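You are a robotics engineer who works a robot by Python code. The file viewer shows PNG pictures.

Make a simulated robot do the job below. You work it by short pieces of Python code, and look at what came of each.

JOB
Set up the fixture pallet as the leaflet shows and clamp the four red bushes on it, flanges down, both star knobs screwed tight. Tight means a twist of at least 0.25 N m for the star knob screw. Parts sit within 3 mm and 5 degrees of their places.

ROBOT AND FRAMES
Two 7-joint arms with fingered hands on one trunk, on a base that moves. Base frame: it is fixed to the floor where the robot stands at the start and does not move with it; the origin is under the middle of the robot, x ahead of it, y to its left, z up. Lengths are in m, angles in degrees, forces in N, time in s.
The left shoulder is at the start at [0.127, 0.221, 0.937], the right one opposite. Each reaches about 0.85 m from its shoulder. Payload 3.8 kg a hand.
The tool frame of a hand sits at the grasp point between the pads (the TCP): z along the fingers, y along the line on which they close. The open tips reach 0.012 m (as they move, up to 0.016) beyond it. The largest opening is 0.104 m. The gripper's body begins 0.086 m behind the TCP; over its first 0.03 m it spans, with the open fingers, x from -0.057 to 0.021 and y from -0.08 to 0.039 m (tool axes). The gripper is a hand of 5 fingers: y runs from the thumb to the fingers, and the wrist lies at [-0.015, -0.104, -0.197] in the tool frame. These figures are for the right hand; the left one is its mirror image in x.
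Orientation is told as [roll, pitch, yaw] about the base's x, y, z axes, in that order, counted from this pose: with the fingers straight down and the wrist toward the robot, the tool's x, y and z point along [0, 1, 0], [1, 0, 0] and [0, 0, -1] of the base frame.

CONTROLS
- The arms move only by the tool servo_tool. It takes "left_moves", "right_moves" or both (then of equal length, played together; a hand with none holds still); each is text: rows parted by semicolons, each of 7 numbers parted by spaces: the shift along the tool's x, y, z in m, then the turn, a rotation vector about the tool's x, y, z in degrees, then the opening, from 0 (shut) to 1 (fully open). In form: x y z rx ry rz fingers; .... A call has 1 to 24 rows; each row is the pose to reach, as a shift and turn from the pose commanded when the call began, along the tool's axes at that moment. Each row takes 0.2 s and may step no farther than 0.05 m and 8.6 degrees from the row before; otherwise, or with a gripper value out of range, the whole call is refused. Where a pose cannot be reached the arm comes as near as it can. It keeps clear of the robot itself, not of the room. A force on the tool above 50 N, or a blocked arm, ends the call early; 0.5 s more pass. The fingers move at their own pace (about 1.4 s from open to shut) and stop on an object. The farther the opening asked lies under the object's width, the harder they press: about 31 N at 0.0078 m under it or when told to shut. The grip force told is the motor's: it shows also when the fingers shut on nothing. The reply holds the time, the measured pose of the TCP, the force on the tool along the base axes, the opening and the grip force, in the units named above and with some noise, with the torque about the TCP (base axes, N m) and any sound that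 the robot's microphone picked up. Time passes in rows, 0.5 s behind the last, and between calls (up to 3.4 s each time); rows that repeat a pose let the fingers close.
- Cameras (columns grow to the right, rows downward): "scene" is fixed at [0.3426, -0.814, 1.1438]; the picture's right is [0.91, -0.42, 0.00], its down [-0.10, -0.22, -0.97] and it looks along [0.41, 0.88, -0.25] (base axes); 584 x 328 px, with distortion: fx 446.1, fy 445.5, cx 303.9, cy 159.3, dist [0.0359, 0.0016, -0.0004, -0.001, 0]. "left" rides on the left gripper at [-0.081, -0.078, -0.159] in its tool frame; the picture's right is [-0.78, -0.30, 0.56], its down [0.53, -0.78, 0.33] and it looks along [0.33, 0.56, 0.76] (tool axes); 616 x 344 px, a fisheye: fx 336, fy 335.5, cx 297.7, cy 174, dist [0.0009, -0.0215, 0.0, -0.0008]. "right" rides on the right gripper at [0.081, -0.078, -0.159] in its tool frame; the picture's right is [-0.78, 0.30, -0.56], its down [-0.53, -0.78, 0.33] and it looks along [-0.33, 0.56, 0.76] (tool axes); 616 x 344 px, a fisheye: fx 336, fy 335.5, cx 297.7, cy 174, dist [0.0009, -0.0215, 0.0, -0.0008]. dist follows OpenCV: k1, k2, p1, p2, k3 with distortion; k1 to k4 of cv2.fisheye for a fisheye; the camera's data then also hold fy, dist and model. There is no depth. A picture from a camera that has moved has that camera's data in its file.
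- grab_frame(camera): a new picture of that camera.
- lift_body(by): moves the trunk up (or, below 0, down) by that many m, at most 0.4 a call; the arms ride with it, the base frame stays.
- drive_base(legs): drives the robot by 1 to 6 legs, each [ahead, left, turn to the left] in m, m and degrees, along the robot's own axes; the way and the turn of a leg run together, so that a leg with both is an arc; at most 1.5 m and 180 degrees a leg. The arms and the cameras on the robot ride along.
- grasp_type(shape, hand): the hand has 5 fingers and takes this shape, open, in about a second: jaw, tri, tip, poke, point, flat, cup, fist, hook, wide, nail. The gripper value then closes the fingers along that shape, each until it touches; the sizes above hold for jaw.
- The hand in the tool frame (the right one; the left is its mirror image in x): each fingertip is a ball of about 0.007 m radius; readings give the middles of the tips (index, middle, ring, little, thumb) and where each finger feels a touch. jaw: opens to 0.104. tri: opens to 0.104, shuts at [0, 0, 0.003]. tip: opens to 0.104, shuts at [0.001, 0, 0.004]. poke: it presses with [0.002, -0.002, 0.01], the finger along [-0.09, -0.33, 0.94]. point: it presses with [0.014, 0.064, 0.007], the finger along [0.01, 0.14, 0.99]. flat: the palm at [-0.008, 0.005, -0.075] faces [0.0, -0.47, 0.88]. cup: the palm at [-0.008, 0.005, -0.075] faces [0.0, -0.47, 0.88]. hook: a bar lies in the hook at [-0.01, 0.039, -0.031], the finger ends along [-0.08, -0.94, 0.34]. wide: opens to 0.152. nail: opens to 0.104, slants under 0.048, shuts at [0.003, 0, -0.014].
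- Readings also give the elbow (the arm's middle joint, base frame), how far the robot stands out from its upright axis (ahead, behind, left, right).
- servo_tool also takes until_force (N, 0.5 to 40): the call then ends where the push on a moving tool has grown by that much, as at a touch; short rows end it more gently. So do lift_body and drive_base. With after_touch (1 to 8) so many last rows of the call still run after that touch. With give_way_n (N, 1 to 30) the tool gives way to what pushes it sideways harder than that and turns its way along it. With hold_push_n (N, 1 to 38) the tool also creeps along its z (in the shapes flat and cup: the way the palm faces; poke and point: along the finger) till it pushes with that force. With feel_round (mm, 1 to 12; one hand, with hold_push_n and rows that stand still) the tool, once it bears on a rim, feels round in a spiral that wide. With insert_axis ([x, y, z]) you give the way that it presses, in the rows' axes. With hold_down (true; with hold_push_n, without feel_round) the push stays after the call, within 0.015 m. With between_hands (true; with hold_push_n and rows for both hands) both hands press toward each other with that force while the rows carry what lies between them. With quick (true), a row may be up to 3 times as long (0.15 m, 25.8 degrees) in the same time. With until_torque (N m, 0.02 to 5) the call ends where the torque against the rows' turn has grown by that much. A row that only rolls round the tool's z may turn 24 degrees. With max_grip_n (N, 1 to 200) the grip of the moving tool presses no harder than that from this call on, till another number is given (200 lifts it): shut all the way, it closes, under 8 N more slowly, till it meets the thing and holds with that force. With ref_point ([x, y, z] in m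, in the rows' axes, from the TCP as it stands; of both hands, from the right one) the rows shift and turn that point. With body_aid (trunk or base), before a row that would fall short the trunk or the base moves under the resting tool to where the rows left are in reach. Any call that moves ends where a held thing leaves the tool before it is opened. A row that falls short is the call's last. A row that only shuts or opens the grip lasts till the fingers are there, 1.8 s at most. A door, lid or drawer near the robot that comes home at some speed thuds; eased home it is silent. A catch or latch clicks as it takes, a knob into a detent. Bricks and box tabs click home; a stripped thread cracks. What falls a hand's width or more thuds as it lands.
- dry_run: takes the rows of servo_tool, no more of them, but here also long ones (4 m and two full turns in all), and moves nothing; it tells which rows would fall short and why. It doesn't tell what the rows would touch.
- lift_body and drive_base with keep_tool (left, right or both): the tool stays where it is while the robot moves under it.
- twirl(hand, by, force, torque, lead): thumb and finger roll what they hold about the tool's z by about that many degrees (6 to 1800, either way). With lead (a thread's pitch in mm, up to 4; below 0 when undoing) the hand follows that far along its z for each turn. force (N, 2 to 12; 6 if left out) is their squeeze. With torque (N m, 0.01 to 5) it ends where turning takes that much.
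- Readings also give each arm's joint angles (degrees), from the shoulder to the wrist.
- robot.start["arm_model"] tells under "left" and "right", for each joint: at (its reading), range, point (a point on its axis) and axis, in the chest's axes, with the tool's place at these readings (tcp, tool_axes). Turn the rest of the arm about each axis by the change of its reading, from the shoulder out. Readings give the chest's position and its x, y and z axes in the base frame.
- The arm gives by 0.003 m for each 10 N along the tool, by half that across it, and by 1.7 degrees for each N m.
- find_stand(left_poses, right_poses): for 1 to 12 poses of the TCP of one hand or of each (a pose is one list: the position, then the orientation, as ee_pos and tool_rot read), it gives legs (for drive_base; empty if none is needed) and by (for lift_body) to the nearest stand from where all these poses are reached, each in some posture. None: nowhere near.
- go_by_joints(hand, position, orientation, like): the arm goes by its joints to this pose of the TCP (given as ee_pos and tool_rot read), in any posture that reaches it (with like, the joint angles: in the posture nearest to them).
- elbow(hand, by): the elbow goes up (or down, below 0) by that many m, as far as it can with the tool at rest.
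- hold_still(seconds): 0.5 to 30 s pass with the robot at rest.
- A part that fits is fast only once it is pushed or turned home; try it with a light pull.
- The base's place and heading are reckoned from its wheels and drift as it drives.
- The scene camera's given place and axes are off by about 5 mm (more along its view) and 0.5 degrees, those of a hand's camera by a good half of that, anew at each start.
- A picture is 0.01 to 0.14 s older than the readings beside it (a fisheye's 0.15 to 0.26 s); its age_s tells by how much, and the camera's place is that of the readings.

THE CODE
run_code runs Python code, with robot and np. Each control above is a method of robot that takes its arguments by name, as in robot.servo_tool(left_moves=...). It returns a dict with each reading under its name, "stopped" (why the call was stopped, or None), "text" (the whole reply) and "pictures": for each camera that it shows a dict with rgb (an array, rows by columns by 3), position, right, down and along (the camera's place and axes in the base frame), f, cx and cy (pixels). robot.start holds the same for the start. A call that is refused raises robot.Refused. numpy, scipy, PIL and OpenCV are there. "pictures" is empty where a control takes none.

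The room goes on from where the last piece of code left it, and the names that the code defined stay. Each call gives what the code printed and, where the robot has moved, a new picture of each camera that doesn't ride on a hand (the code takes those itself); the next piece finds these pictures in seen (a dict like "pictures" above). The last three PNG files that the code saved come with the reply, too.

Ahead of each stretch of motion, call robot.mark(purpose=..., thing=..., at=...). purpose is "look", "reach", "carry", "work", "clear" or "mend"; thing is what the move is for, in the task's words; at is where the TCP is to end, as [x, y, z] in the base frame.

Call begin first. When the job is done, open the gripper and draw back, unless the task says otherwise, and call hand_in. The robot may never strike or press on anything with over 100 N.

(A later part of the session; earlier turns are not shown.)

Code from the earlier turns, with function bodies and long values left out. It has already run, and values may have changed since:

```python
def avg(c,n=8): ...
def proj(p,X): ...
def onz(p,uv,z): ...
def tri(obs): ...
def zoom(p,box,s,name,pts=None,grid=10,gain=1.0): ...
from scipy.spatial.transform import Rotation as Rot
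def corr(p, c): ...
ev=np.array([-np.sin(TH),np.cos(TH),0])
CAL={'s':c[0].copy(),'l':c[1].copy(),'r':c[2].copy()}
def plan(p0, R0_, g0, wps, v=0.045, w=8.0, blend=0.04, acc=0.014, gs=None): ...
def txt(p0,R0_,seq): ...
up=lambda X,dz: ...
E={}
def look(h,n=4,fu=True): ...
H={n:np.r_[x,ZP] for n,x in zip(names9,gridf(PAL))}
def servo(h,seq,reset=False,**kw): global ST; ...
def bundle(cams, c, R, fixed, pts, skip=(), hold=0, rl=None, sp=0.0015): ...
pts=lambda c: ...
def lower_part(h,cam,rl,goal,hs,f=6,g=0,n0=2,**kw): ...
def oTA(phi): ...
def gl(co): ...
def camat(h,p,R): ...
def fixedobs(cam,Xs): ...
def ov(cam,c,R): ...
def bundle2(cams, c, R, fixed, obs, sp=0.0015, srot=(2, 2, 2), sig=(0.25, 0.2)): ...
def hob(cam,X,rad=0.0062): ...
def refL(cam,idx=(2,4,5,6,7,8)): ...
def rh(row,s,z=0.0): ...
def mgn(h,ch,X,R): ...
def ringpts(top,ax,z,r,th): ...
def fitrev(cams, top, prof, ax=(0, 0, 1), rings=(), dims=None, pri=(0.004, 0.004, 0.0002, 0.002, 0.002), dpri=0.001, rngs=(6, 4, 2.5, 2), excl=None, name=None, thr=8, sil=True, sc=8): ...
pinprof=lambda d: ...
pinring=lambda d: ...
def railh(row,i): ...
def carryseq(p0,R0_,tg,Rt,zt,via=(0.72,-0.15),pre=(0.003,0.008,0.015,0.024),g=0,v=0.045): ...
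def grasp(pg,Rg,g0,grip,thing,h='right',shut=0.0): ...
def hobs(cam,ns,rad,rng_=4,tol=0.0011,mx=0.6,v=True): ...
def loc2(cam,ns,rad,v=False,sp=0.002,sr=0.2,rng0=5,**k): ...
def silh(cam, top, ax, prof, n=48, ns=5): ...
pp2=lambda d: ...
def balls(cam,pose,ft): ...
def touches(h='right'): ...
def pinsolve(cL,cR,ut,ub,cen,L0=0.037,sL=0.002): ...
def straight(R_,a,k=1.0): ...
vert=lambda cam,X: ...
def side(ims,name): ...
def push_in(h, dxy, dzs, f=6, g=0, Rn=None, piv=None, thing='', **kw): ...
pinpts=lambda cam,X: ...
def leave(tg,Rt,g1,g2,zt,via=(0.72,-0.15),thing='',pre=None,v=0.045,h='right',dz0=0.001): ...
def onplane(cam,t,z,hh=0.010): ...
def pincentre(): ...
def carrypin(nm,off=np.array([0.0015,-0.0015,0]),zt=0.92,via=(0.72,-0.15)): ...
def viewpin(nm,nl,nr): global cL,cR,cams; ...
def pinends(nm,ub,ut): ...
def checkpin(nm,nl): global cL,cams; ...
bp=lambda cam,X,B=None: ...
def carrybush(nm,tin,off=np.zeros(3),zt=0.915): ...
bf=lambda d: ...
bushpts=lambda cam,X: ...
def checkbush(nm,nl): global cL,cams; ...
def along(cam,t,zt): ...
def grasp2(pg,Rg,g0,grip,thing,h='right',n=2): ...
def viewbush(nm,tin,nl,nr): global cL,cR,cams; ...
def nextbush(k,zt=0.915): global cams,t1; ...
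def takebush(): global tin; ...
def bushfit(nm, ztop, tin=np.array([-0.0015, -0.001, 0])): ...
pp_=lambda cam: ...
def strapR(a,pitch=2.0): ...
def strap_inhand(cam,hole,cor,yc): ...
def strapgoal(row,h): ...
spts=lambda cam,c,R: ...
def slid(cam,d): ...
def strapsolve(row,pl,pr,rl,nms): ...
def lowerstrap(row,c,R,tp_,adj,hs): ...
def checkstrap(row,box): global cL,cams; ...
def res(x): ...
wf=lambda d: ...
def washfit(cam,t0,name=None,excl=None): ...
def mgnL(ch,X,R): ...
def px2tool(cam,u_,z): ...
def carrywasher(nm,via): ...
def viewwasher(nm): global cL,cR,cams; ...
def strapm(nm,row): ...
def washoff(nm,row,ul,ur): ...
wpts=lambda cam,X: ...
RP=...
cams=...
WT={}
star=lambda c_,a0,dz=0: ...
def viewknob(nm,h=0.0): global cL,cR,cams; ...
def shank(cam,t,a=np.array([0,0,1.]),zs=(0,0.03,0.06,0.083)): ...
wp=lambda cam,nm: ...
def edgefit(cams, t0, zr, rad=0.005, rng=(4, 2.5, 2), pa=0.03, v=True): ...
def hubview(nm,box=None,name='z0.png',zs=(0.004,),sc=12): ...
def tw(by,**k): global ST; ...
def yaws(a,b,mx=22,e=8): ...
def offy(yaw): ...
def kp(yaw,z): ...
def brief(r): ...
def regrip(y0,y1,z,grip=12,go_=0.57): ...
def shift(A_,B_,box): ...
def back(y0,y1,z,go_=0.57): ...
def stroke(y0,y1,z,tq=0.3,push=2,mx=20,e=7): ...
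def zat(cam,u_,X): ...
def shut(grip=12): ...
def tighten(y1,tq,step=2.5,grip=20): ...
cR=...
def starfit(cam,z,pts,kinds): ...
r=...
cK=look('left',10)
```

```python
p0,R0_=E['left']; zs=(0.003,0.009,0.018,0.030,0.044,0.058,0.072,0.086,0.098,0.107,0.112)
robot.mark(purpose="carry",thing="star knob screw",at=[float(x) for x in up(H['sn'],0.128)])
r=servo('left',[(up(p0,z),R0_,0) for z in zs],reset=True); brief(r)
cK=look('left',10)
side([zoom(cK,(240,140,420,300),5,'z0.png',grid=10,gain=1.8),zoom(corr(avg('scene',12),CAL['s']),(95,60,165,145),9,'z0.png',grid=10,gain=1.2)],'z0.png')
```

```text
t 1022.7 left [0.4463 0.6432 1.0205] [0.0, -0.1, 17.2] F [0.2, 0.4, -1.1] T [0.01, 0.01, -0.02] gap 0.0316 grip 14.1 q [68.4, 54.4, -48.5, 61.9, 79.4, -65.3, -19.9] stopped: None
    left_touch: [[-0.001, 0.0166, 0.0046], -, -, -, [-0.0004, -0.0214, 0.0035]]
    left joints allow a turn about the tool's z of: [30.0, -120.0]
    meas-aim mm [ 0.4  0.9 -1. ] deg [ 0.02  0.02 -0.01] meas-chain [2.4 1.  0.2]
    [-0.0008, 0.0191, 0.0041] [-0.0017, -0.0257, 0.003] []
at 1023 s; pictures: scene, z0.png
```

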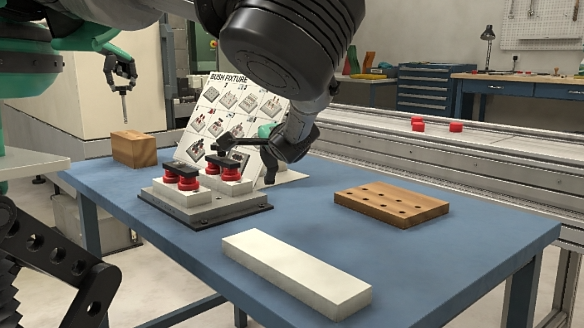

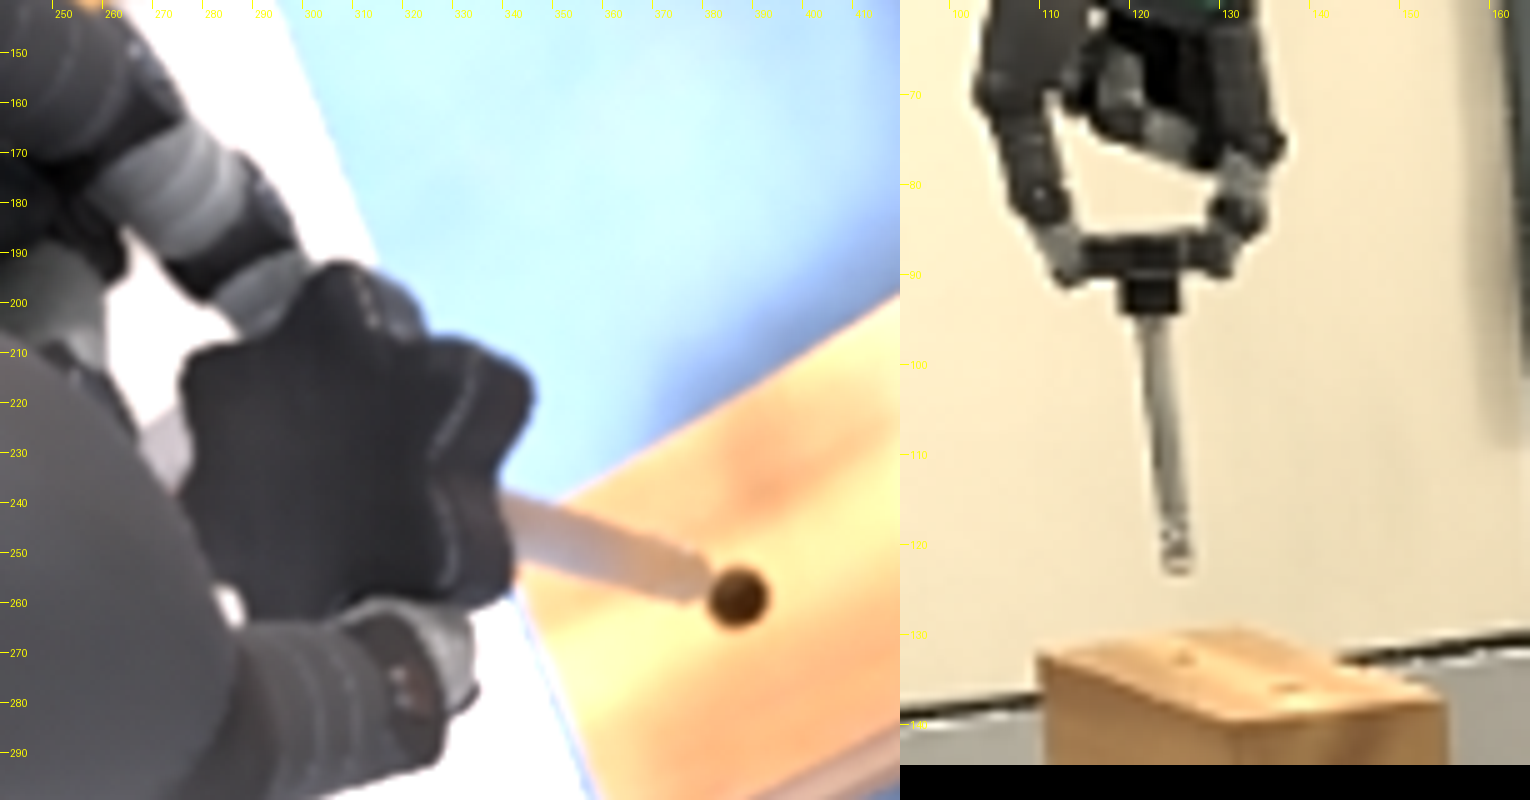

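```python
kin=px2tool(cK,(377.3,254.6),0.1095); print(kin*1000)
p0,R0_=E['left']; Rk=RP(0,0,17); tg=up(WT['sn'],0.010)-Rk@kin+np.array([0.0009,-0.0015,0.0008]); print(tg,p0)
sq=plan(p0,R0_,0,[(np.r_[(p0[:2]+tg[:2])/2,1.034],Rk,0),(up(tg,0.006)+0.02*ev,Rk,0),(tg,Rk,0)],v=0.04,acc=0.009,blend=0.05)
d=robot.dry_run(left_moves=txt(*E['left'],sq))['text'].split('\n')[0]; print(len(sq),d)
if 'every row' in d:
    robot.mark(purpose="carry",thing="star knob screw",at=[float(x) for x in tg]); r=servo('left',sq,reset=True); robot.hold_still(seconds=0.5); viewknob('sn')
    cL,_=loc2(cams[0],['f0','n0','h10','h11','h12'],0.0062,v=True); tip0=up(WT['sn'],0.010)
    side([zoom(cL,(335,225,405,285),11,'z0.png',pts=np.vstack([shank(cL,tip0),wp(cL,'sn')]),grid=5,gain=1.1),zoom(cR,(85,0,165,85),8,'z0.png',pts=np.vstack([shank(cR,tip0),wp(cR,'sn')]),grid=10,gain=1.2)],'z0.png')
```

```text
[ -2.8523  -1.4059 109.5   ]
[0.5105 0.1394 1.0211] [0.4458 0.6424 1.0202]
17 every row is in reach
t 1026.6 left [0.5101 0.1392 1.0223] [-0.1, 0.1, 16.8] F [-0.3, 0.5, -1.2] T [0.01, 0.02, 0.01] gap 0.0315 grip 14.3 q [66.9, 29.6, -69.4, 128.3, 39.9, -95.5, 65.4] stopped: None
    left_touch: [[-0.0012, 0.0167, 0.004], -, -, -, [-0.0008, -0.0222, 0.003]]
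    left joints allow a turn about the tool's z of: [230.0, -100.0]
    meas-aim mm [-0.4 -0.2  1.2] deg [-0.12  0.07 -0.2 ] meas-chain [ 0.9 -0.1  1.2]
pnp: tool shift mm [-1.   2.8 -2.4] rms px 0.29
pnp: tool shift mm [-1.   2.7 -2.2] rms px 0.28
pnp: tool shift mm [ 0.   1.5 -1.2] rms px 0.27
   f0 [ 0.2 -0.6] 6.5 0.36 40 
   n0 [-0.   0.3] 6.5 0.28 40 
   h10 [0.1 0.2] 6.5 0.17 40 
   h11 [-0.4  0. ] 6.2 0.26 40 
   h12 [-1.9  4.6] 11.0 0.26 20 x
pnp: tool shift mm [-0.   1.4 -1.1] rms px 0.26
at 1027 s; pictures: scene, b.png, z0.png
```

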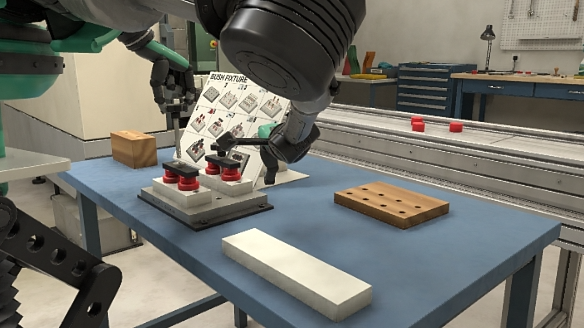

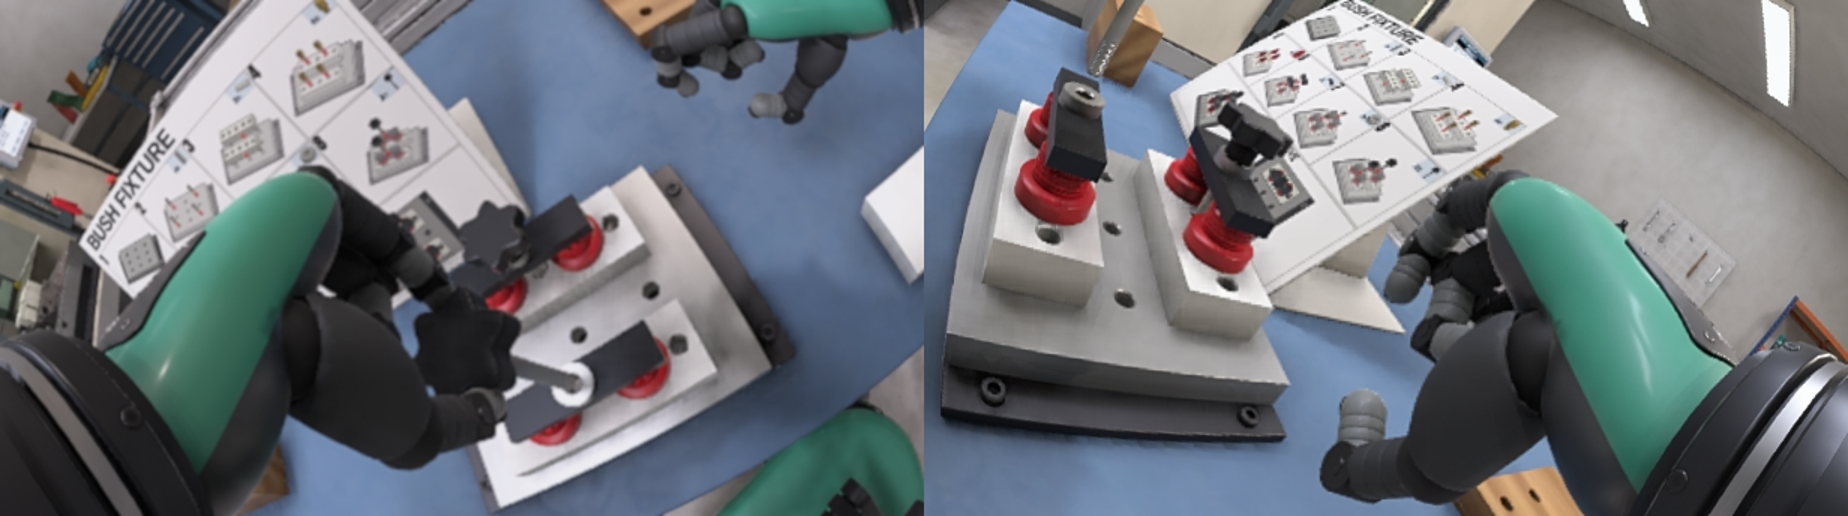

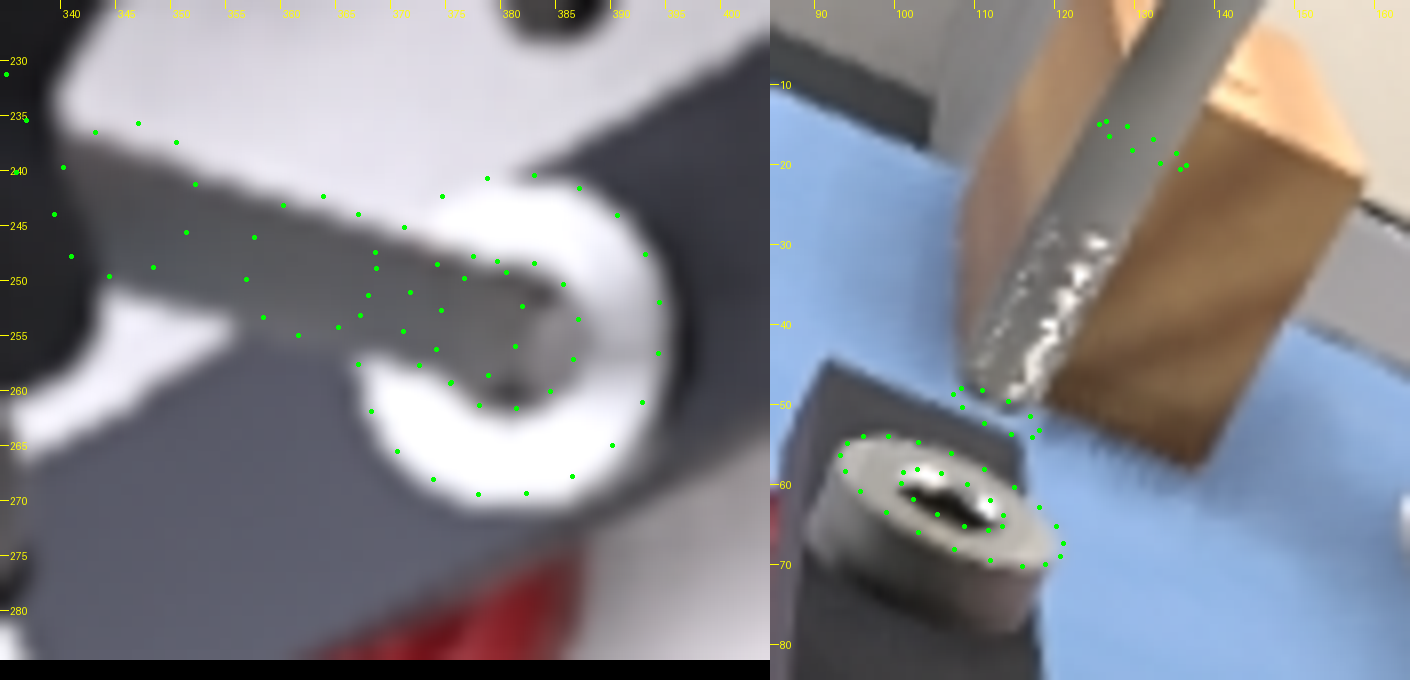

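```python
t,a=edgefit([cL,cR],tip0,[(0.004,0.055),(0.004,0.04)],rad=0.0047)
X,e=tri([(cL,np.array([377.3,254.6])),(cR,np.array([113.6,48.3]))]); print((X-WT['sn'])*1000,e)
tw,_,_=fitrev([cL,cR],WT['sn'],[(0,0.013),(-0.008,0.013)],rings=[(0,0.013)],pri=(0.002,0.002,0.0003,0.002,0.002),rngs=(2.5,2,1.5))
print('tip-washer',(t-WT['sn'])*1000,'n2-washer',(H['n2']-WT['sn'])*1000)
cS=corr(avg('scene',12),CAL['s'])
# knob top from the left camera at the known length above the tip
Kt,_a=starfit(cL,X[2]+0.1115,[(308.5,191.5),(335.5,210),(276.5,212),(316,206.5),(326,230),(294,207),(278,229)],[1,1,1,0,0,0,0]); print('top-tip',(Kt-X)*1000,np.degrees((Kt-X)[:2]/0.1115),_a)
side([zoom(cL,(260,180,405,285),6,'z0.png',pts=np.vstack([shank(cL,t,a),proj(cL,star(Kt,_a))]),grid=10,gain=1.6),zoom(cR,(85,0,165,85),7,'z0.png',pts=np.vstack([shank(cR,t,a,zs=(0.002,0.02,0.04)),wp(cR,'sn')]),grid=10,gain=1.2),zoom(cS,(160,90,195,175),7,'z0.png',pts=np.vstack([shank(cS,t,a),wp(cS,'sn')]),grid=10,gain=1.2)],'z0.png')
```

```text
edgefit [-1.1 -1.9] tilt [-0.3   2.22] rad 4.68 n 115 inl 92
[-0.9396 -1.2394 12.4177] [[-0.3, -0.6], [-0.7, -0.1]]
fitrev: shift [-0.5  0.2 -0.4] tilt [-0. -0.] dims [] n 171 inl 148
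tip-washer [-1.0864 -1.9232 10.    ] n2-washer [ -0.1131   0.5508 -48.7116]
starfit res [-9.3 -2.4 -5.7 -5.6  2.5 -8.   0.9  6.9  2.5 -5.1 -0.3  0.9 -4.9 -2.1]
top-tip [  7.6028   2.369  111.5   ] [3.9068 1.2173] 50.474239673002046
at 1027 s; pictures: z0.png
```

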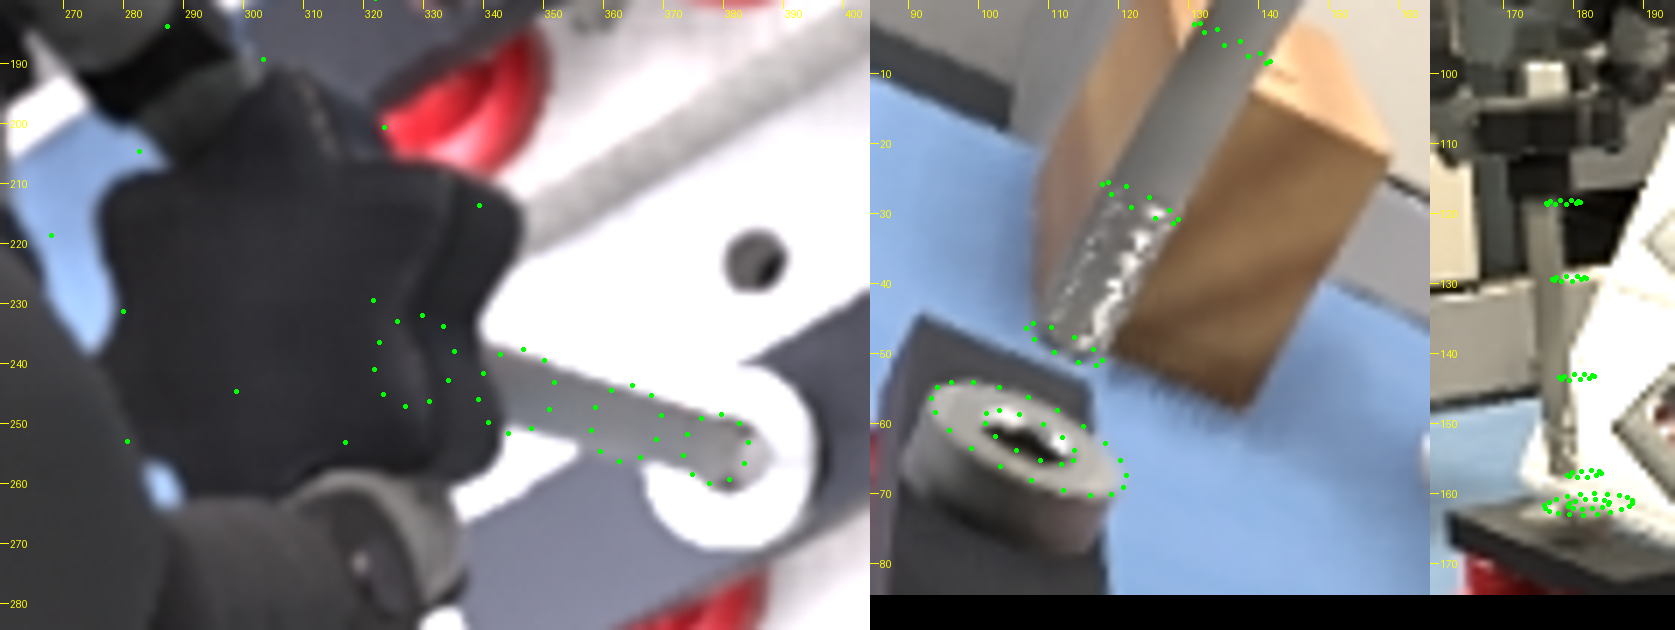

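```python
Kt=onz(cL,np.array([303.0,230.8]),X[2]+0.1105)[0]; print('top-tip',(Kt-X)*1000,np.degrees((Kt-X)[:2]/0.1105), 'top in tool',cL['tool'][1].T@(Kt-cL['tool'][0])*1000,'tip in tool',cL['tool'][1].T@(X-cL['tool'][0])*1000)
zoom(cL,(260,180,360,285),8,'z0.png',pts=proj(cL,star(Kt,17)),grid=10,gain=2.2)
```

```text
top-tip [ -0.688    2.4227 110.5   ] [-0.3568  1.2562] top in tool [-1.0462 -1.3085 -3.1619] tip in tool [ -3.4797  -1.4234 107.3399]
at 1027 s; pictures: z0.png
```

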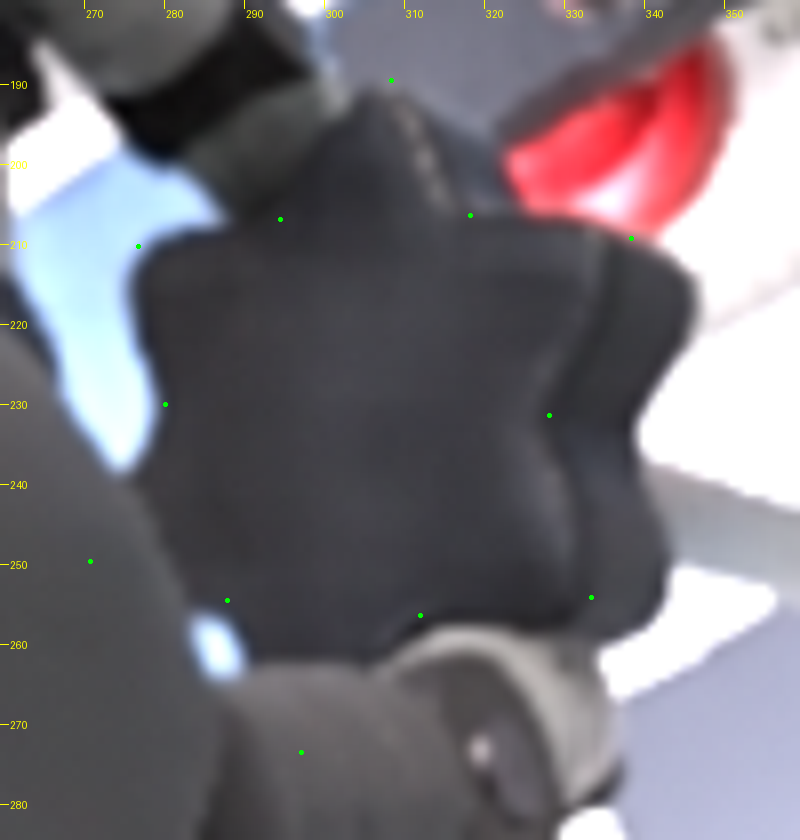

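```python
p0,R0_=E['left']; tt=WT['sn']+np.array([-0.001,-0.0016,0.0124]); piv=R0_.T@(tt-cL['tool'][0]); print(piv*1000)
a=np.r_[np.radians([-0.3,1.7]),1]; a/=np.linalg.norm(a)
Rn=Rot.from_rotvec(np.cross(a,[0,0,1.])).as_matrix()@R0_
goal=WT['sn']+np.array([-0.00035,0.00035,0]); d=goal-tt
r=push_in('left',d,(0.002,0.006,0.011,0.016,0.022,0.03,0.04,0.05,0.057,0.063,0.07,0.077,0.083,0.088,0.091,0.0935,0.096),f=2.5,Rn=Rn,piv=piv,thing='star knob screw'); brief(r)
robot.hold_still(seconds=0.5); viewknob('sn'); hubview('sn',zs=(0.007,))
```

```text
[ -3.7483  -1.5208 107.3608]
t 1031.8 left [0.509  0.1379 0.9314] [1.6, 0.0, 16.9] F [2.6, -2.5, -0.3] T [0.02, -0.1, -0.01] gap 0.028 grip 13.9 q [60.0, 30.8, -79.3, 124.3, 27.2, -86.8, 66.9] stopped: stopped in row 17 (left hand): the force on the tool changed by as much as was asked; the commanded pose now lies on the row's line, as far along as the tool got
    left_touch: [[0.0002, 0.0164, 0.0043], -, -, -, [-0.0011, -0.0206, 0.002]]
    left joints allow a turn about the tool's z of: [230.0, -100.0]
    stopped in row 17 (left hand): the force on the tool changed by as much as was asked; the commanded pose now lies on the row's line, as far along as the tool got
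    meas-aim mm [-0.6  0.2  5.6] deg [-0.09  0.19  0.08] meas-chain None
went down mm 90.2967729791364
    [-0.0012, 0.0181, 0.0046] [-0.0012, -0.0231, 0.002] ["stopped in row 17 (left hand): the force on the tool changed by as much as was asked; the commanded pose now lies on the row's line, as far along as the tool got"]
pnp: tool shift mm [-0.9  3.1 -2.8] rms px 0.38
pnp: tool shift mm [-0.8  3.1 -3. ] rms px 0.39
at 1032 s; pictures: scene, b.png, z0.png
```

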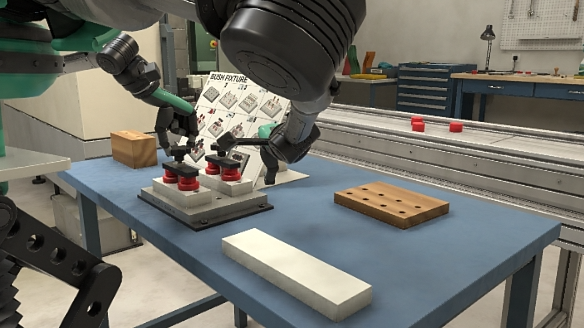

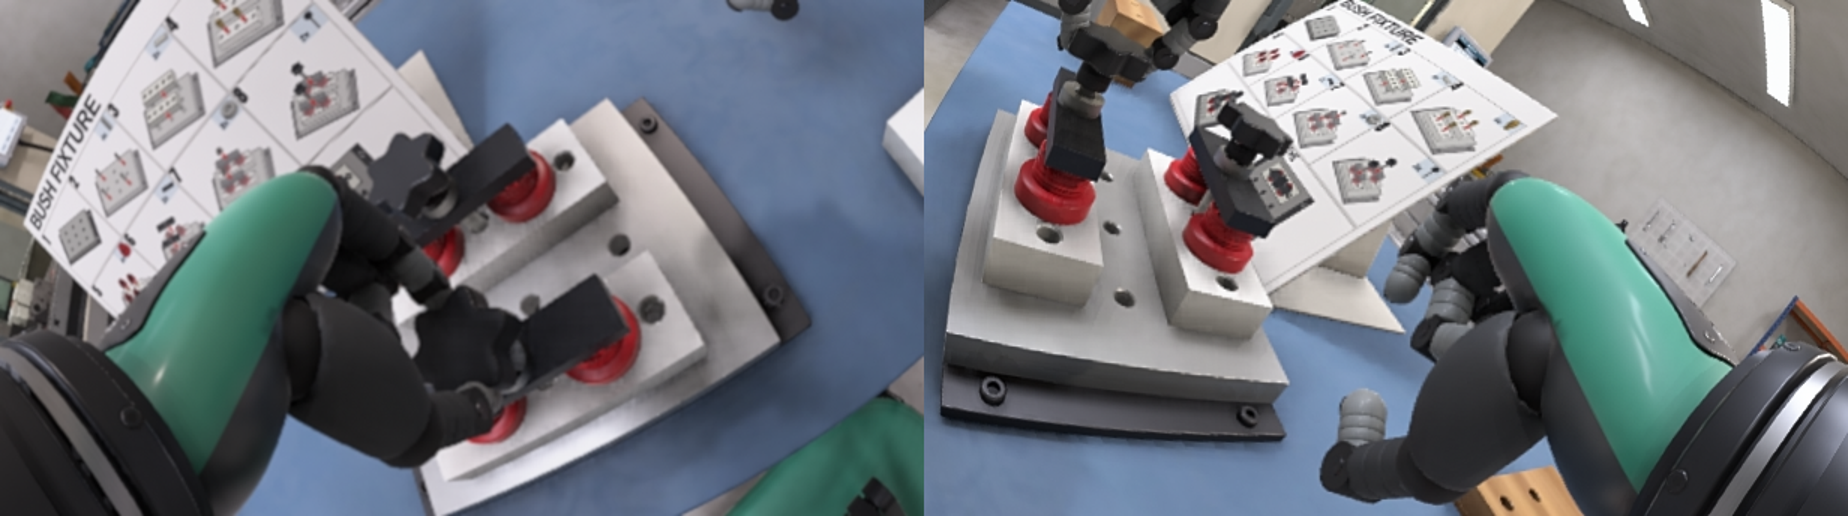

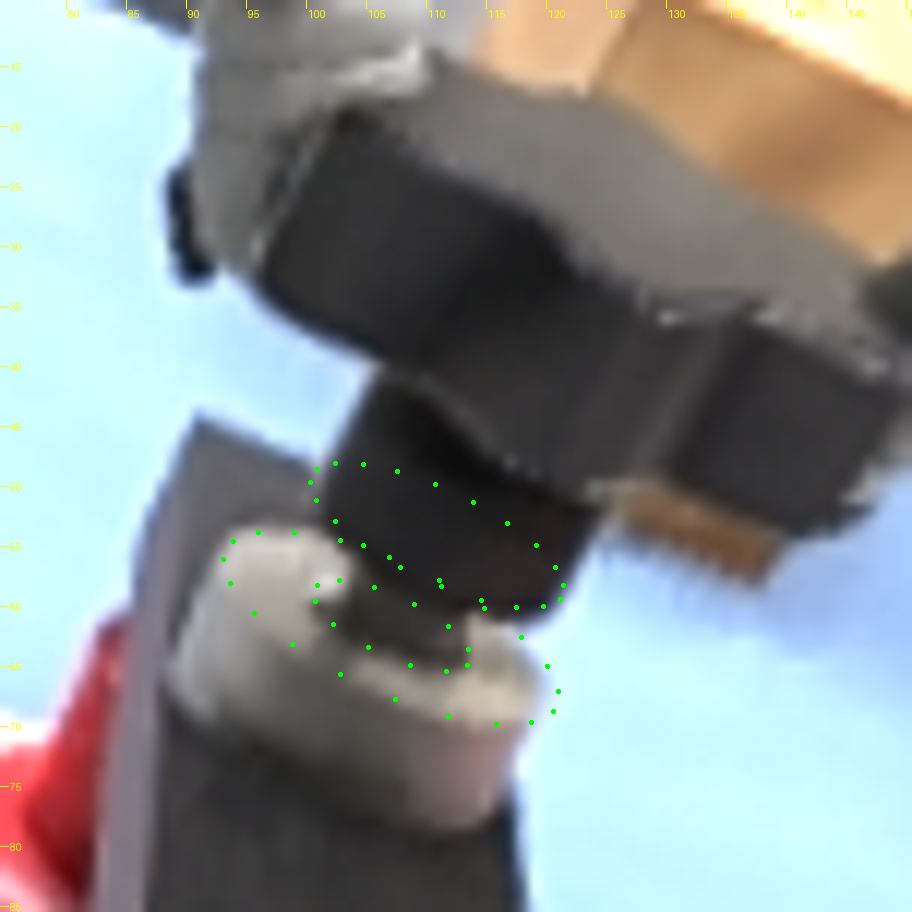

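```python
AX=np.array([0.5084,0.1362]); PIV=np.array([-0.0012,-0.002,0]); OFF=np.array([[-140,0,0],[80,0,0.]])
p0,R0_=E['left']; YA,YB=47.,-133.
chk=[(*kp(y,p0[2]),0) for y in list(np.linspace(17,YB,8)[1:])+list(np.linspace(YB,YA,9)[1:])]
d=robot.dry_run(left_moves=txt(*E['left'],chk))['text'].split('\n')[0]; print(d)
if 'every row' in d:
    robot.mark(purpose="work",thing="star knob screw",at=[float(AX[0]),float(AX[1]),0.927])
    FREE=[]; r=stroke(17,YB,p0[2],tq=0.25,mx=16,e=6); PIV=np.array([-0.0005,-0.001,0]); zk=0.9328
    for k in range(2):
        if r['stopped']: break
        back(YB,YA,zk); FREE.append(avg('right',8)['rgb'].copy()); zk-=0.0007
        r=shut(12)
        if r['left_finger_gap']>0.039: break
        r=stroke(YA,YB,E['left'][0][2],tq=0.25)
    viewknob('sn'); hubview('sn',zs=(0.005,))
```

```text
every row is in reach
t 1035.1 left [0.5077 0.1344 0.9308] [0.0, 0.1, -133.0] F [2.5, -2.7, 1.0] T [-0.07, -0.02, 0.03] gap 0.0263 grip 14.0 q [73.2, 12.8, -79.4, 76.1, 105.1, -100.8, -103.6] stopped: None
    left_touch: [[-0.0002, 0.0156, 0.0042], -, -, -, [0.0009, -0.0205, 0.0026]]
    left joints allow a turn about the tool's z of: [80.0, -250.0]
    meas-aim mm [-0.2  0.5  0.6] deg [ 0.07 -0.07  0.  ] meas-chain None
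    [0.0006, 0.0175, 0.0045] [0.0013, -0.0229, 0.0027] []
t 1039.3 left [0.509  0.1397 0.9308] [-0.2, -0.1, 46.8] F [0.1, -0.3, -0.7] T [0.0, 0.0, -0.03] gap 0.0595 grip 0.2 q [54.4, 20.3, -76.5, 119.5, 18.0, -108.8, 89.6] stopped: None
    left joints allow a turn about the tool's z of: [260.0, -10.0]
    meas-aim mm [ 0.3  2.4 -2. ] deg [-0.06 -0.21 -0.2 ] meas-chain [ 0.3  2.4 -2. ]
t 1040.6 left [0.5083 0.1376 0.9319] [0.0, -0.2, 46.5] F [2.4, -2.1, 0.2] T [0.01, 0.01, -0.04] gap 0.0377 grip 11.6 q [54.5, 20.2, -76.6, 119.4, 18.0, -108.8, 89.4] stopped: None
    left_mean force: [0.51, -0.27, -0.04]
    left_touch: [[0.0023, 0.018, 0.0028], -, -, -, [-0.0001, -0.0226, 0.002]]
    left joints allow a turn about the tool's z of: [260.0, -10.0]
    meas-aim mm [-0.7 -2.1  1.1] deg [ 0.21  0.08 -0.3 ] meas-chain [-0.4  0.3 -0.9]
    [-0.0007, 0.022, 0.0031] [-0.0006, -0.0271, 0.0021] []
t 1043.3 left [0.5075 0.1354 0.9309] [0.0, -0.2, -132.8] F [1.1, -2.1, 0.0] T [0.01, -0.08, -0.01] gap 0.033 grip 5.5 q [72.3, 12.6, -78.2, 75.8, 104.2, -101.7, -103.5] stopped: None
    left_touch: [[-0.0008, 0.0168, 0.0043], -, -, -, [0.0011, -0.02, 0.0034]]
    left joints allow a turn about the tool's z of: [80.0, -250.0]
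    meas-aim mm [-0.6  0.3 -0.5] deg [-0.15  0.14  0.2 ] meas-chain None
    [0.0, 0.0203, 0.0034] [0.0009, -0.0251, 0.0023] []
t 1046.9 left [0.5078 0.1389 0.9318] [0.0, 0.0, 47.4] F [-0.5, 0.4, -0.1] T [-0.01, -0.01, -0.02] gap 0.0585 grip 0.0 q [53.8, 19.8, -75.8, 119.4, 17.5, -109.7, 89.2] stopped: None
    left joints allow a turn about the tool's z of: [260.0, -70.0]
    meas-aim mm [-0.9  1.6 -0.3] deg [0.  0.  0.4] meas-chain [-0.9  1.6 -0.3]
t 1048.4 left [0.5075 0.137  0.932 ] [0.2, -0.1, 47.0] F [1.0, -0.3, 0.1] T [0.03, -0.02, 0.03] gap 0.0349 grip 11.9 q [54.0, 19.6, -76.0, 119.3, 17.4, -109.7, 89.0] stopped: None
    left_mean force: [0.73, -0.37, -0.06]
    left_touch: [[-0.0002, 0.0186, 0.0034], -, -, -, [0.0002, -0.022, 0.0028]]
    left joints allow a turn about the tool's z of: [260.0, -70.0]
    meas-aim mm [-0.8 -1.   0. ] deg [ 0.21  0.08 -0.17] meas-chain [-1.2 -0.3 -0.1]
    [-0.001, 0.0208, 0.0034] [-0.0006, -0.0251, 0.0034] []
t 1051.1 left [0.5083 0.1358 0.9316] [-0.1, -0.4, -132.8] F [1.0, -2.0, 1.0] T [-0.01, 0.0, 0.09] gap 0.0308 grip 6.9 q [72.1, 12.4, -77.6, 75.7, 103.9, -102.2, -103.2] stopped: None
    left_touch: [[-0.0001, 0.0169, 0.0036], -, -, -, [0.0, -0.0212, 0.0029]]
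    left joints allow a turn about the tool's z of: [80.0, -250.0]
    meas-aim mm [ 0.2  0.7 -0.4] deg [-0.22  0.35  0.2 ] meas-chain None
    [-0.0003, 0.021, 0.0043] [0.0002, -0.0248, 0.0029] []
pnp: tool shift mm [-1.   3.4 -2.8] rms px 0.38
pnp: tool shift mm [-1.   3.1 -2.6] rms px 0.37
at 1051 s; pictures: scene, b.png, z0.png
```

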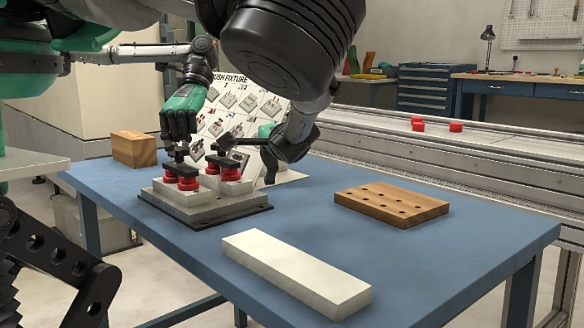

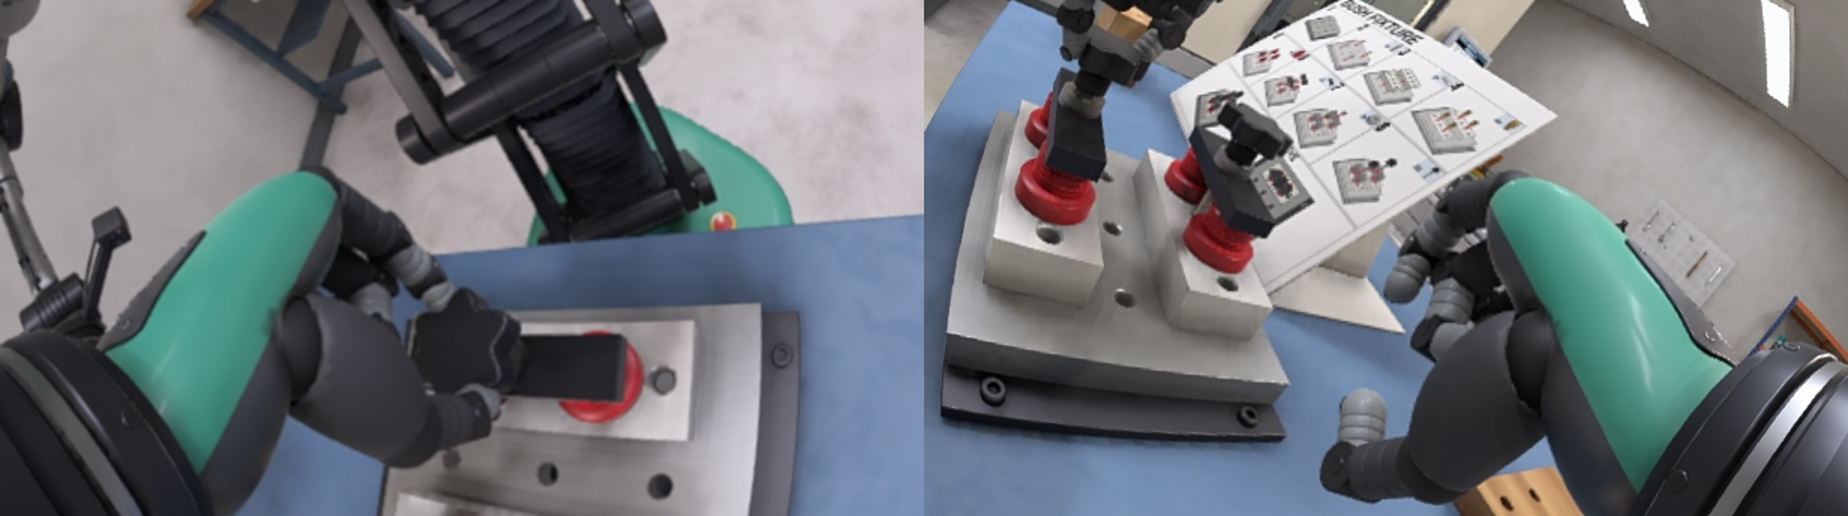

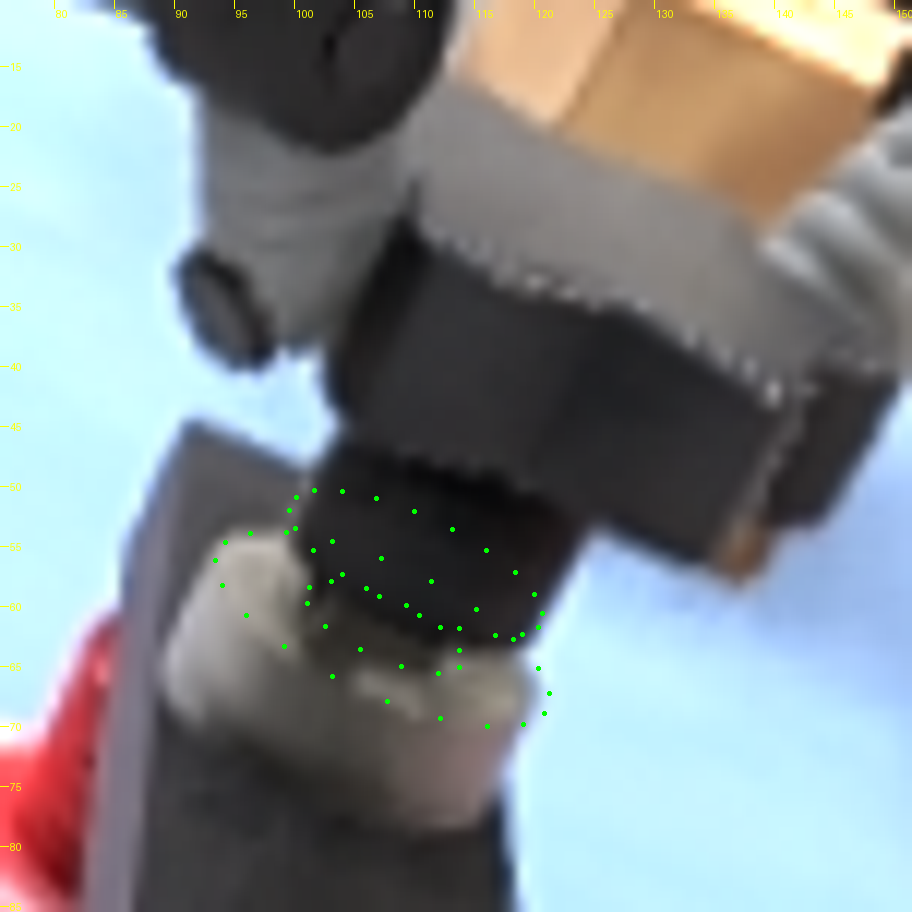

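```python
AX=AX+np.array([0.0003,-0.0004]); zk=0.9312
for k in range(7):
    back(YB,YA,zk); zk-=0.00075
    r=shut(14)
    if r['left_finger_gap']>0.040: print('gap'); break
    r=stroke(YA,YB,E['left'][0][2],tq=0.17,**(dict(mx=20,e=7) if k<4 else dict(mx=15,e=6)))
    if r['stopped']: break
print(k)
r=robot.hold_still(seconds=0.5); print(r['left_force'],r['left_ft_torque'],r['left_tool_rot'],r['left_fingertips'][0],r['left_fingertips'][4])
viewknob('sn'); hubview('sn',zs=(0.0,))
```

```text
t 1056.1 left [0.5075 0.1374 0.9299] [0.3, -0.2, 47.1] F [1.5, -1.2, -0.3] T [0.03, 0.0, -0.05] gap 0.0367 grip 5.7 q [52.0, 19.2, -74.8, 119.1, 15.4, -109.8, 87.6] stopped: None
    left_mean force: [0.16, -0.24, -0.06]
    left_touch: [[0.0022, 0.0186, 0.0042], -, -, -, [0.0012, -0.0228, 0.0029]]
    left joints allow a turn about the tool's z of: [260.0, -10.0]
    meas-aim mm [-1.1  0.5 -1. ] deg [0.35 0.12 0.05] meas-chain [-1.5  0.5 -1.3]
    [-0.0012, 0.0227, 0.0038] [-0.0018, -0.0256, 0.0028] []
t 1058.8 left [0.5084 0.1347 0.9289] [0.4, -0.2, -133.1] F [2.2, -0.9, 3.1] T [-0.01, -0.02, 0.03] gap 0.0311 grip 14.4 q [71.4, 12.4, -77.2, 75.7, 103.1, -102.1, -104.0] stopped: None
    left_touch: [[0.0, 0.0173, 0.0037], -, -, -, [0.0002, -0.0198, 0.003]]
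    left joints allow a turn about the tool's z of: [80.0, -190.0]
    meas-aim mm [ 0.  -0.  -1.7] deg [-0.42 -0.16 -0.1 ] meas-chain None
    [0.0002, 0.0216, 0.0041] [-0.0002, -0.0233, 0.0029] []
t 1062.5 left [0.5092 0.1373 0.93  ] [-0.1, -0.3, 47.2] F [-0.8, 0.2, -0.4] T [0.03, 0.05, -0.01] gap 0.0585 grip 0.0 q [51.3, 19.1, -74.2, 119.3, 14.8, -109.8, 87.2] stopped: None
    left joints allow a turn about the tool's z of: [260.0, -10.0]
    meas-aim mm [ 0.2  0.4 -0.4] deg [ 0.15 -0.28  0.2 ] meas-chain [ 0.2  0.4 -0.4]
t 1064.2 left [0.5095 0.1376 0.9289] [0.1, -0.2, 47.0] F [0.0, -0.1, 0.2] T [0.05, -0.03, 0.0] gap 0.0339 grip 6.3 q [51.4, 19.0, -74.3, 119.1, 14.8, -109.9, 87.0] stopped: None
    left_mean force: [0.52, -0.16, 0.11]
    left_touch: [[0.0012, 0.0183, 0.0042], -, -, -, [-0.0002, -0.0221, 0.0031]]
    left joints allow a turn about the tool's z of: [260.0, -10.0]
    meas-aim mm [ 0.4  0.5 -1.4] deg [ 0.15  0.05 -0.08] meas-chain [ 0.5  0.7 -1.6]
    [-0.0005, 0.0217, 0.004] [-0.001, -0.0257, 0.0028] []
t 1066.9 left [0.5075 0.1352 0.9281] [0.2, -0.1, -133.3] F [0.1, -0.3, 2.3] T [0.02, -0.01, 0.08] gap 0.0314 grip 9.3 q [71.1, 12.1, -76.8, 75.5, 102.7, -102.6, -103.9] stopped: None
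    left_touch: [[0.0, 0.0172, 0.0045], -, -, -, [0.0001, -0.0212, 0.0034]]
    left joints allow a turn about the tool's z of: [80.0, -190.0]
    meas-aim mm [-0.9  0.5 -1.7] deg [-0.21 -0.08 -0.3 ] meas-chain None
    [0.0, 0.0216, 0.0044] [-0.0004, -0.0249, 0.0032] []
t 1070.6 left [0.5084 0.1382 0.9301] [0.1, 0.2, 46.9] F [-0.2, -0.1, 0.3] T [-0.01, 0.0, -0.03] gap 0.0593 grip 0.1 q [50.7, 18.9, -73.7, 119.2, 14.6, -110.0, 86.3] stopped: None
    left joints allow a turn about the tool's z of: [260.0, -10.0]
    meas-aim mm [-0.6  1.3  0.4] deg [-0.08  0.21 -0.1 ] meas-chain [-0.6  1.3  0.4]
t 1072.1 left [0.5083 0.1359 0.9314] [0.0, 0.3, 46.9] F [0.2, 0.0, 1.3] T [-0.01, -0.03, -0.01] gap 0.034 grip 13.1 q [50.8, 18.8, -73.6, 119.1, 14.6, -110.1, 86.3] stopped: None
    left_mean force: [0.13, -0.28, 0.08]
    left_touch: [[0.0009, 0.0211, 0.0044], -, -, -, [0.0026, -0.0231, 0.0031]]
    left joints allow a turn about the tool's z of: [260.0, -10.0]
    meas-aim mm [-0.5 -1.5  1.5] deg [-0.19  0.12 -0.06] meas-chain [-0.7 -1.   1.7]
    [0.0, 0.0239, 0.0046] [-0.0014, -0.0263, 0.0027] []
t 1074.8 left [0.5077 0.1351 0.9293] [-0.1, 0.1, -133.2] F [-0.8, 0.0, -0.1] T [0.01, -0.02, 0.04] gap 0.0317 grip 10.1 q [71.0, 12.0, -76.5, 75.7, 102.3, -102.8, -103.4] stopped: None
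    left_touch: [[0.0003, 0.017, 0.0039], -, -, -, [0.0001, -0.0207, 0.0026]]
    left joints allow a turn about the tool's z of: [80.0, -190.0]
    meas-aim mm [-0.7  0.4 -1.1] deg [ 0.14  0.   -0.2 ] meas-chain None
    [0.0, 0.0214, 0.004] [-0.0018, -0.025, 0.0029] []
t 1078.5 left [0.5086 0.1369 0.9277] [-0.2, 0.0, 47.1] F [-0.1, 0.0, -1.2] T [0.0, 0.01, 0.01] gap 0.0591 grip 0.1 q [49.5, 18.7, -73.0, 119.0, 13.3, -109.7, 85.6] stopped: None
    left joints allow a turn about the tool's z of: [260.0, -10.0]
    meas-aim mm [-0.4  0.  -1.2] deg [-0.14 -0.15  0.1 ] meas-chain [-0.4  0.  -1.2]
t 1080.2 left [0.5084 0.137  0.9282] [-0.1, 0.0, 46.9] F [1.3, 0.7, 0.7] T [-0.02, -0.01, -0.02] gap 0.0329 grip 6.0 q [49.6, 18.7, -73.0, 119.1, 13.3, -109.9, 85.4] stopped: None
    left_mean force: [0.43, -0.02, 0.02]
    left_touch: [[0.0004, 0.0183, 0.0042], -, -, -, [0.0004, -0.0226, 0.0022]]
    left joints allow a turn about the tool's z of: [260.0, -10.0]
    meas-aim mm [-0.4  0.1 -0.2] deg [-0.01 -0.01 -0.14] meas-chain [-0.6  0.1 -0.7]
    [-0.0003, 0.0214, 0.0047] [-0.001, -0.0258, 0.0033] []
t 1082.8 left [0.5088 0.1351 0.9272] [0.1, -0.2, -133.0] F [-1.5, 0.1, 0.5] T [0.02, -0.04, 0.04] gap 0.0317 grip 13.7 q [70.5, 11.9, -76.1, 75.3, 102.0, -103.0, -103.7] stopped: None
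    left_touch: [[-0.0005, 0.0176, 0.0041], -, -, -, [-0.0011, -0.019, 0.0034]]
    left joints allow a turn about the tool's z of: [80.0, -190.0]
    meas-aim mm [ 0.4  0.4 -1.1] deg [-0.21  0.06  0.  ] meas-chain None
    [0.0007, 0.0211, 0.0044] [-0.0012, -0.0247, 0.0032] []
t 1086.5 left [0.509  0.1371 0.9274] [-0.1, -0.1, 46.9] F [0.2, -0.2, -0.3] T [-0.02, 0.0, 0.01] gap 0.0586 grip 0.0 q [48.9, 18.5, -72.7, 118.9, 12.6, -109.8, 85.1] stopped: None
    left joints allow a turn about the tool's z of: [260.0, -10.0]
    meas-aim mm [-0.   0.2 -0.8] deg [ 0.   -0.14 -0.1 ] meas-chain [-0.   0.2 -0.8]
t 1088.0 left [0.5104 0.1383 0.927 ] [0.1, -0.2, 46.8] F [1.1, 1.3, -0.2] T [0.02, 0.02, 0.03] gap 0.0351 grip 8.0 q [49.0, 18.5, -72.7, 118.8, 12.6, -109.8, 84.9] stopped: None
    left_mean force: [0.26, -0.02, 0.1]
    left_touch: [[-0.0016, 0.0162, 0.0039], -, -, -, [-0.0006, -0.0229, 0.0018]]
    left joints allow a turn about the tool's z of: [260.0, -10.0]
    meas-aim mm [ 1.4  1.3 -0.9] deg [ 0.21 -0.   -0.16] meas-chain [ 1.4  1.4 -1.2]
    [-0.0006, 0.0205, 0.0043] [-0.0012, -0.0257, 0.002] []
t 1091.3 left [0.508  0.1346 0.9252] [0.3, -0.3, -132.8] F [-0.8, 0.9, 1.0] T [0.01, -0.03, 0.0] gap 0.0311 grip 13.6 q [69.8, 11.9, -75.4, 75.5, 101.3, -103.1, -103.4] stopped: None
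    left_touch: [[-0.0002, 0.0162, 0.0034], -, -, -, [-0.0009, -0.0209, 0.0027]]
    left joints allow a turn about the tool's z of: [80.0, -190.0]
    meas-aim mm [-0.4 -0.1 -2.4] deg [-0.42 -0.02  0.2 ] meas-chain None
    [0.0008, 0.02, 0.0036] [-0.0018, -0.0253, 0.0029] []
t 1094.9 left [0.5088 0.136  0.9267] [-0.1, 0.0, 47.1] F [0.2, -0.5, -0.2] T [0.01, 0.0, -0.01] gap 0.0592 grip 0.0 q [47.7, 18.0, -71.8, 118.8, 11.4, -110.2, 84.2] stopped: None
    left joints allow a turn about the tool's z of: [260.0, -10.0]
    meas-aim mm [-0.2 -0.9 -0.7] deg [-0.07 -0.07  0.1 ] meas-chain [-0.2 -0.9 -0.7]
t 1096.4 left [0.5087 0.1363 0.927 ] [0.0, 0.0, 47.0] F [0.4, 1.1, 0.9] T [0.01, 0.0, 0.02] gap 0.0281 grip 7.5 q [47.8, 17.8, -71.9, 118.7, 11.4, -110.3, 84.0] stopped: None
    left_mean force: [-0.14, 0.15, 0.26]
    left_touch: [[-0.0007, 0.0195, 0.005], -, -, -, [0.0021, -0.0234, 0.0022]]
    left joints allow a turn about the tool's z of: [260.0, -10.0]
    meas-aim mm [-0.2 -0.2 -0.1] deg [ 0.03  0.03 -0.04] meas-chain [-0.3 -0.6 -0.4]
    [0.001, 0.0228, 0.005] [-0.001, -0.0252, 0.0028] []
t 1098.8 left [0.5098 0.1344 0.9259] [0.1, 0.0, -58.1] F [-0.4, -0.5, 0.1] T [-0.03, -0.01, 0.05] gap 0.0291 grip 13.9 q [60.1, 35.0, -70.5, 107.0, 82.2, -64.2, -31.1] stopped: stopped in row 10 (left hand): the torque grew by the amount asked; the commanded pose is now the measured one
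    left_touch: [[0.0006, 0.0171, 0.0038], -, -, -, [0.0008, -0.02, 0.0027]]
    left joints allow a turn about the tool's z of: [160.0, -110.0]
    stopped in row 10 (left hand): the torque grew by the amount asked; the commanded pose is now the measured one
    meas-aim mm [ 1.4 -0.3 -1.2] deg [-0.01 -0.11 74.9 ] meas-chain None
    [-0.0015, 0.0194, 0.0043] [0.0002, -0.0236, 0.0027] ['stopped in row 10 (left hand): the torque grew by the amount asked; the commanded pose is now the measured one']
5
[-1.0, -1.9, -0.3] [-0.02, 0.02, 0.11] [0.0, 0.1, -58.1] [-0.0015, 0.0194, 0.0043] [0.0002, -0.0236, 0.0027]
pnp: tool shift mm [-0.7  0.9 -2.4] rms px 0.45
pnp: tool shift mm [-0.6  0.9 -2.4] rms px 0.36
at 1099 s; pictures: scene, b.png, z0.png
```

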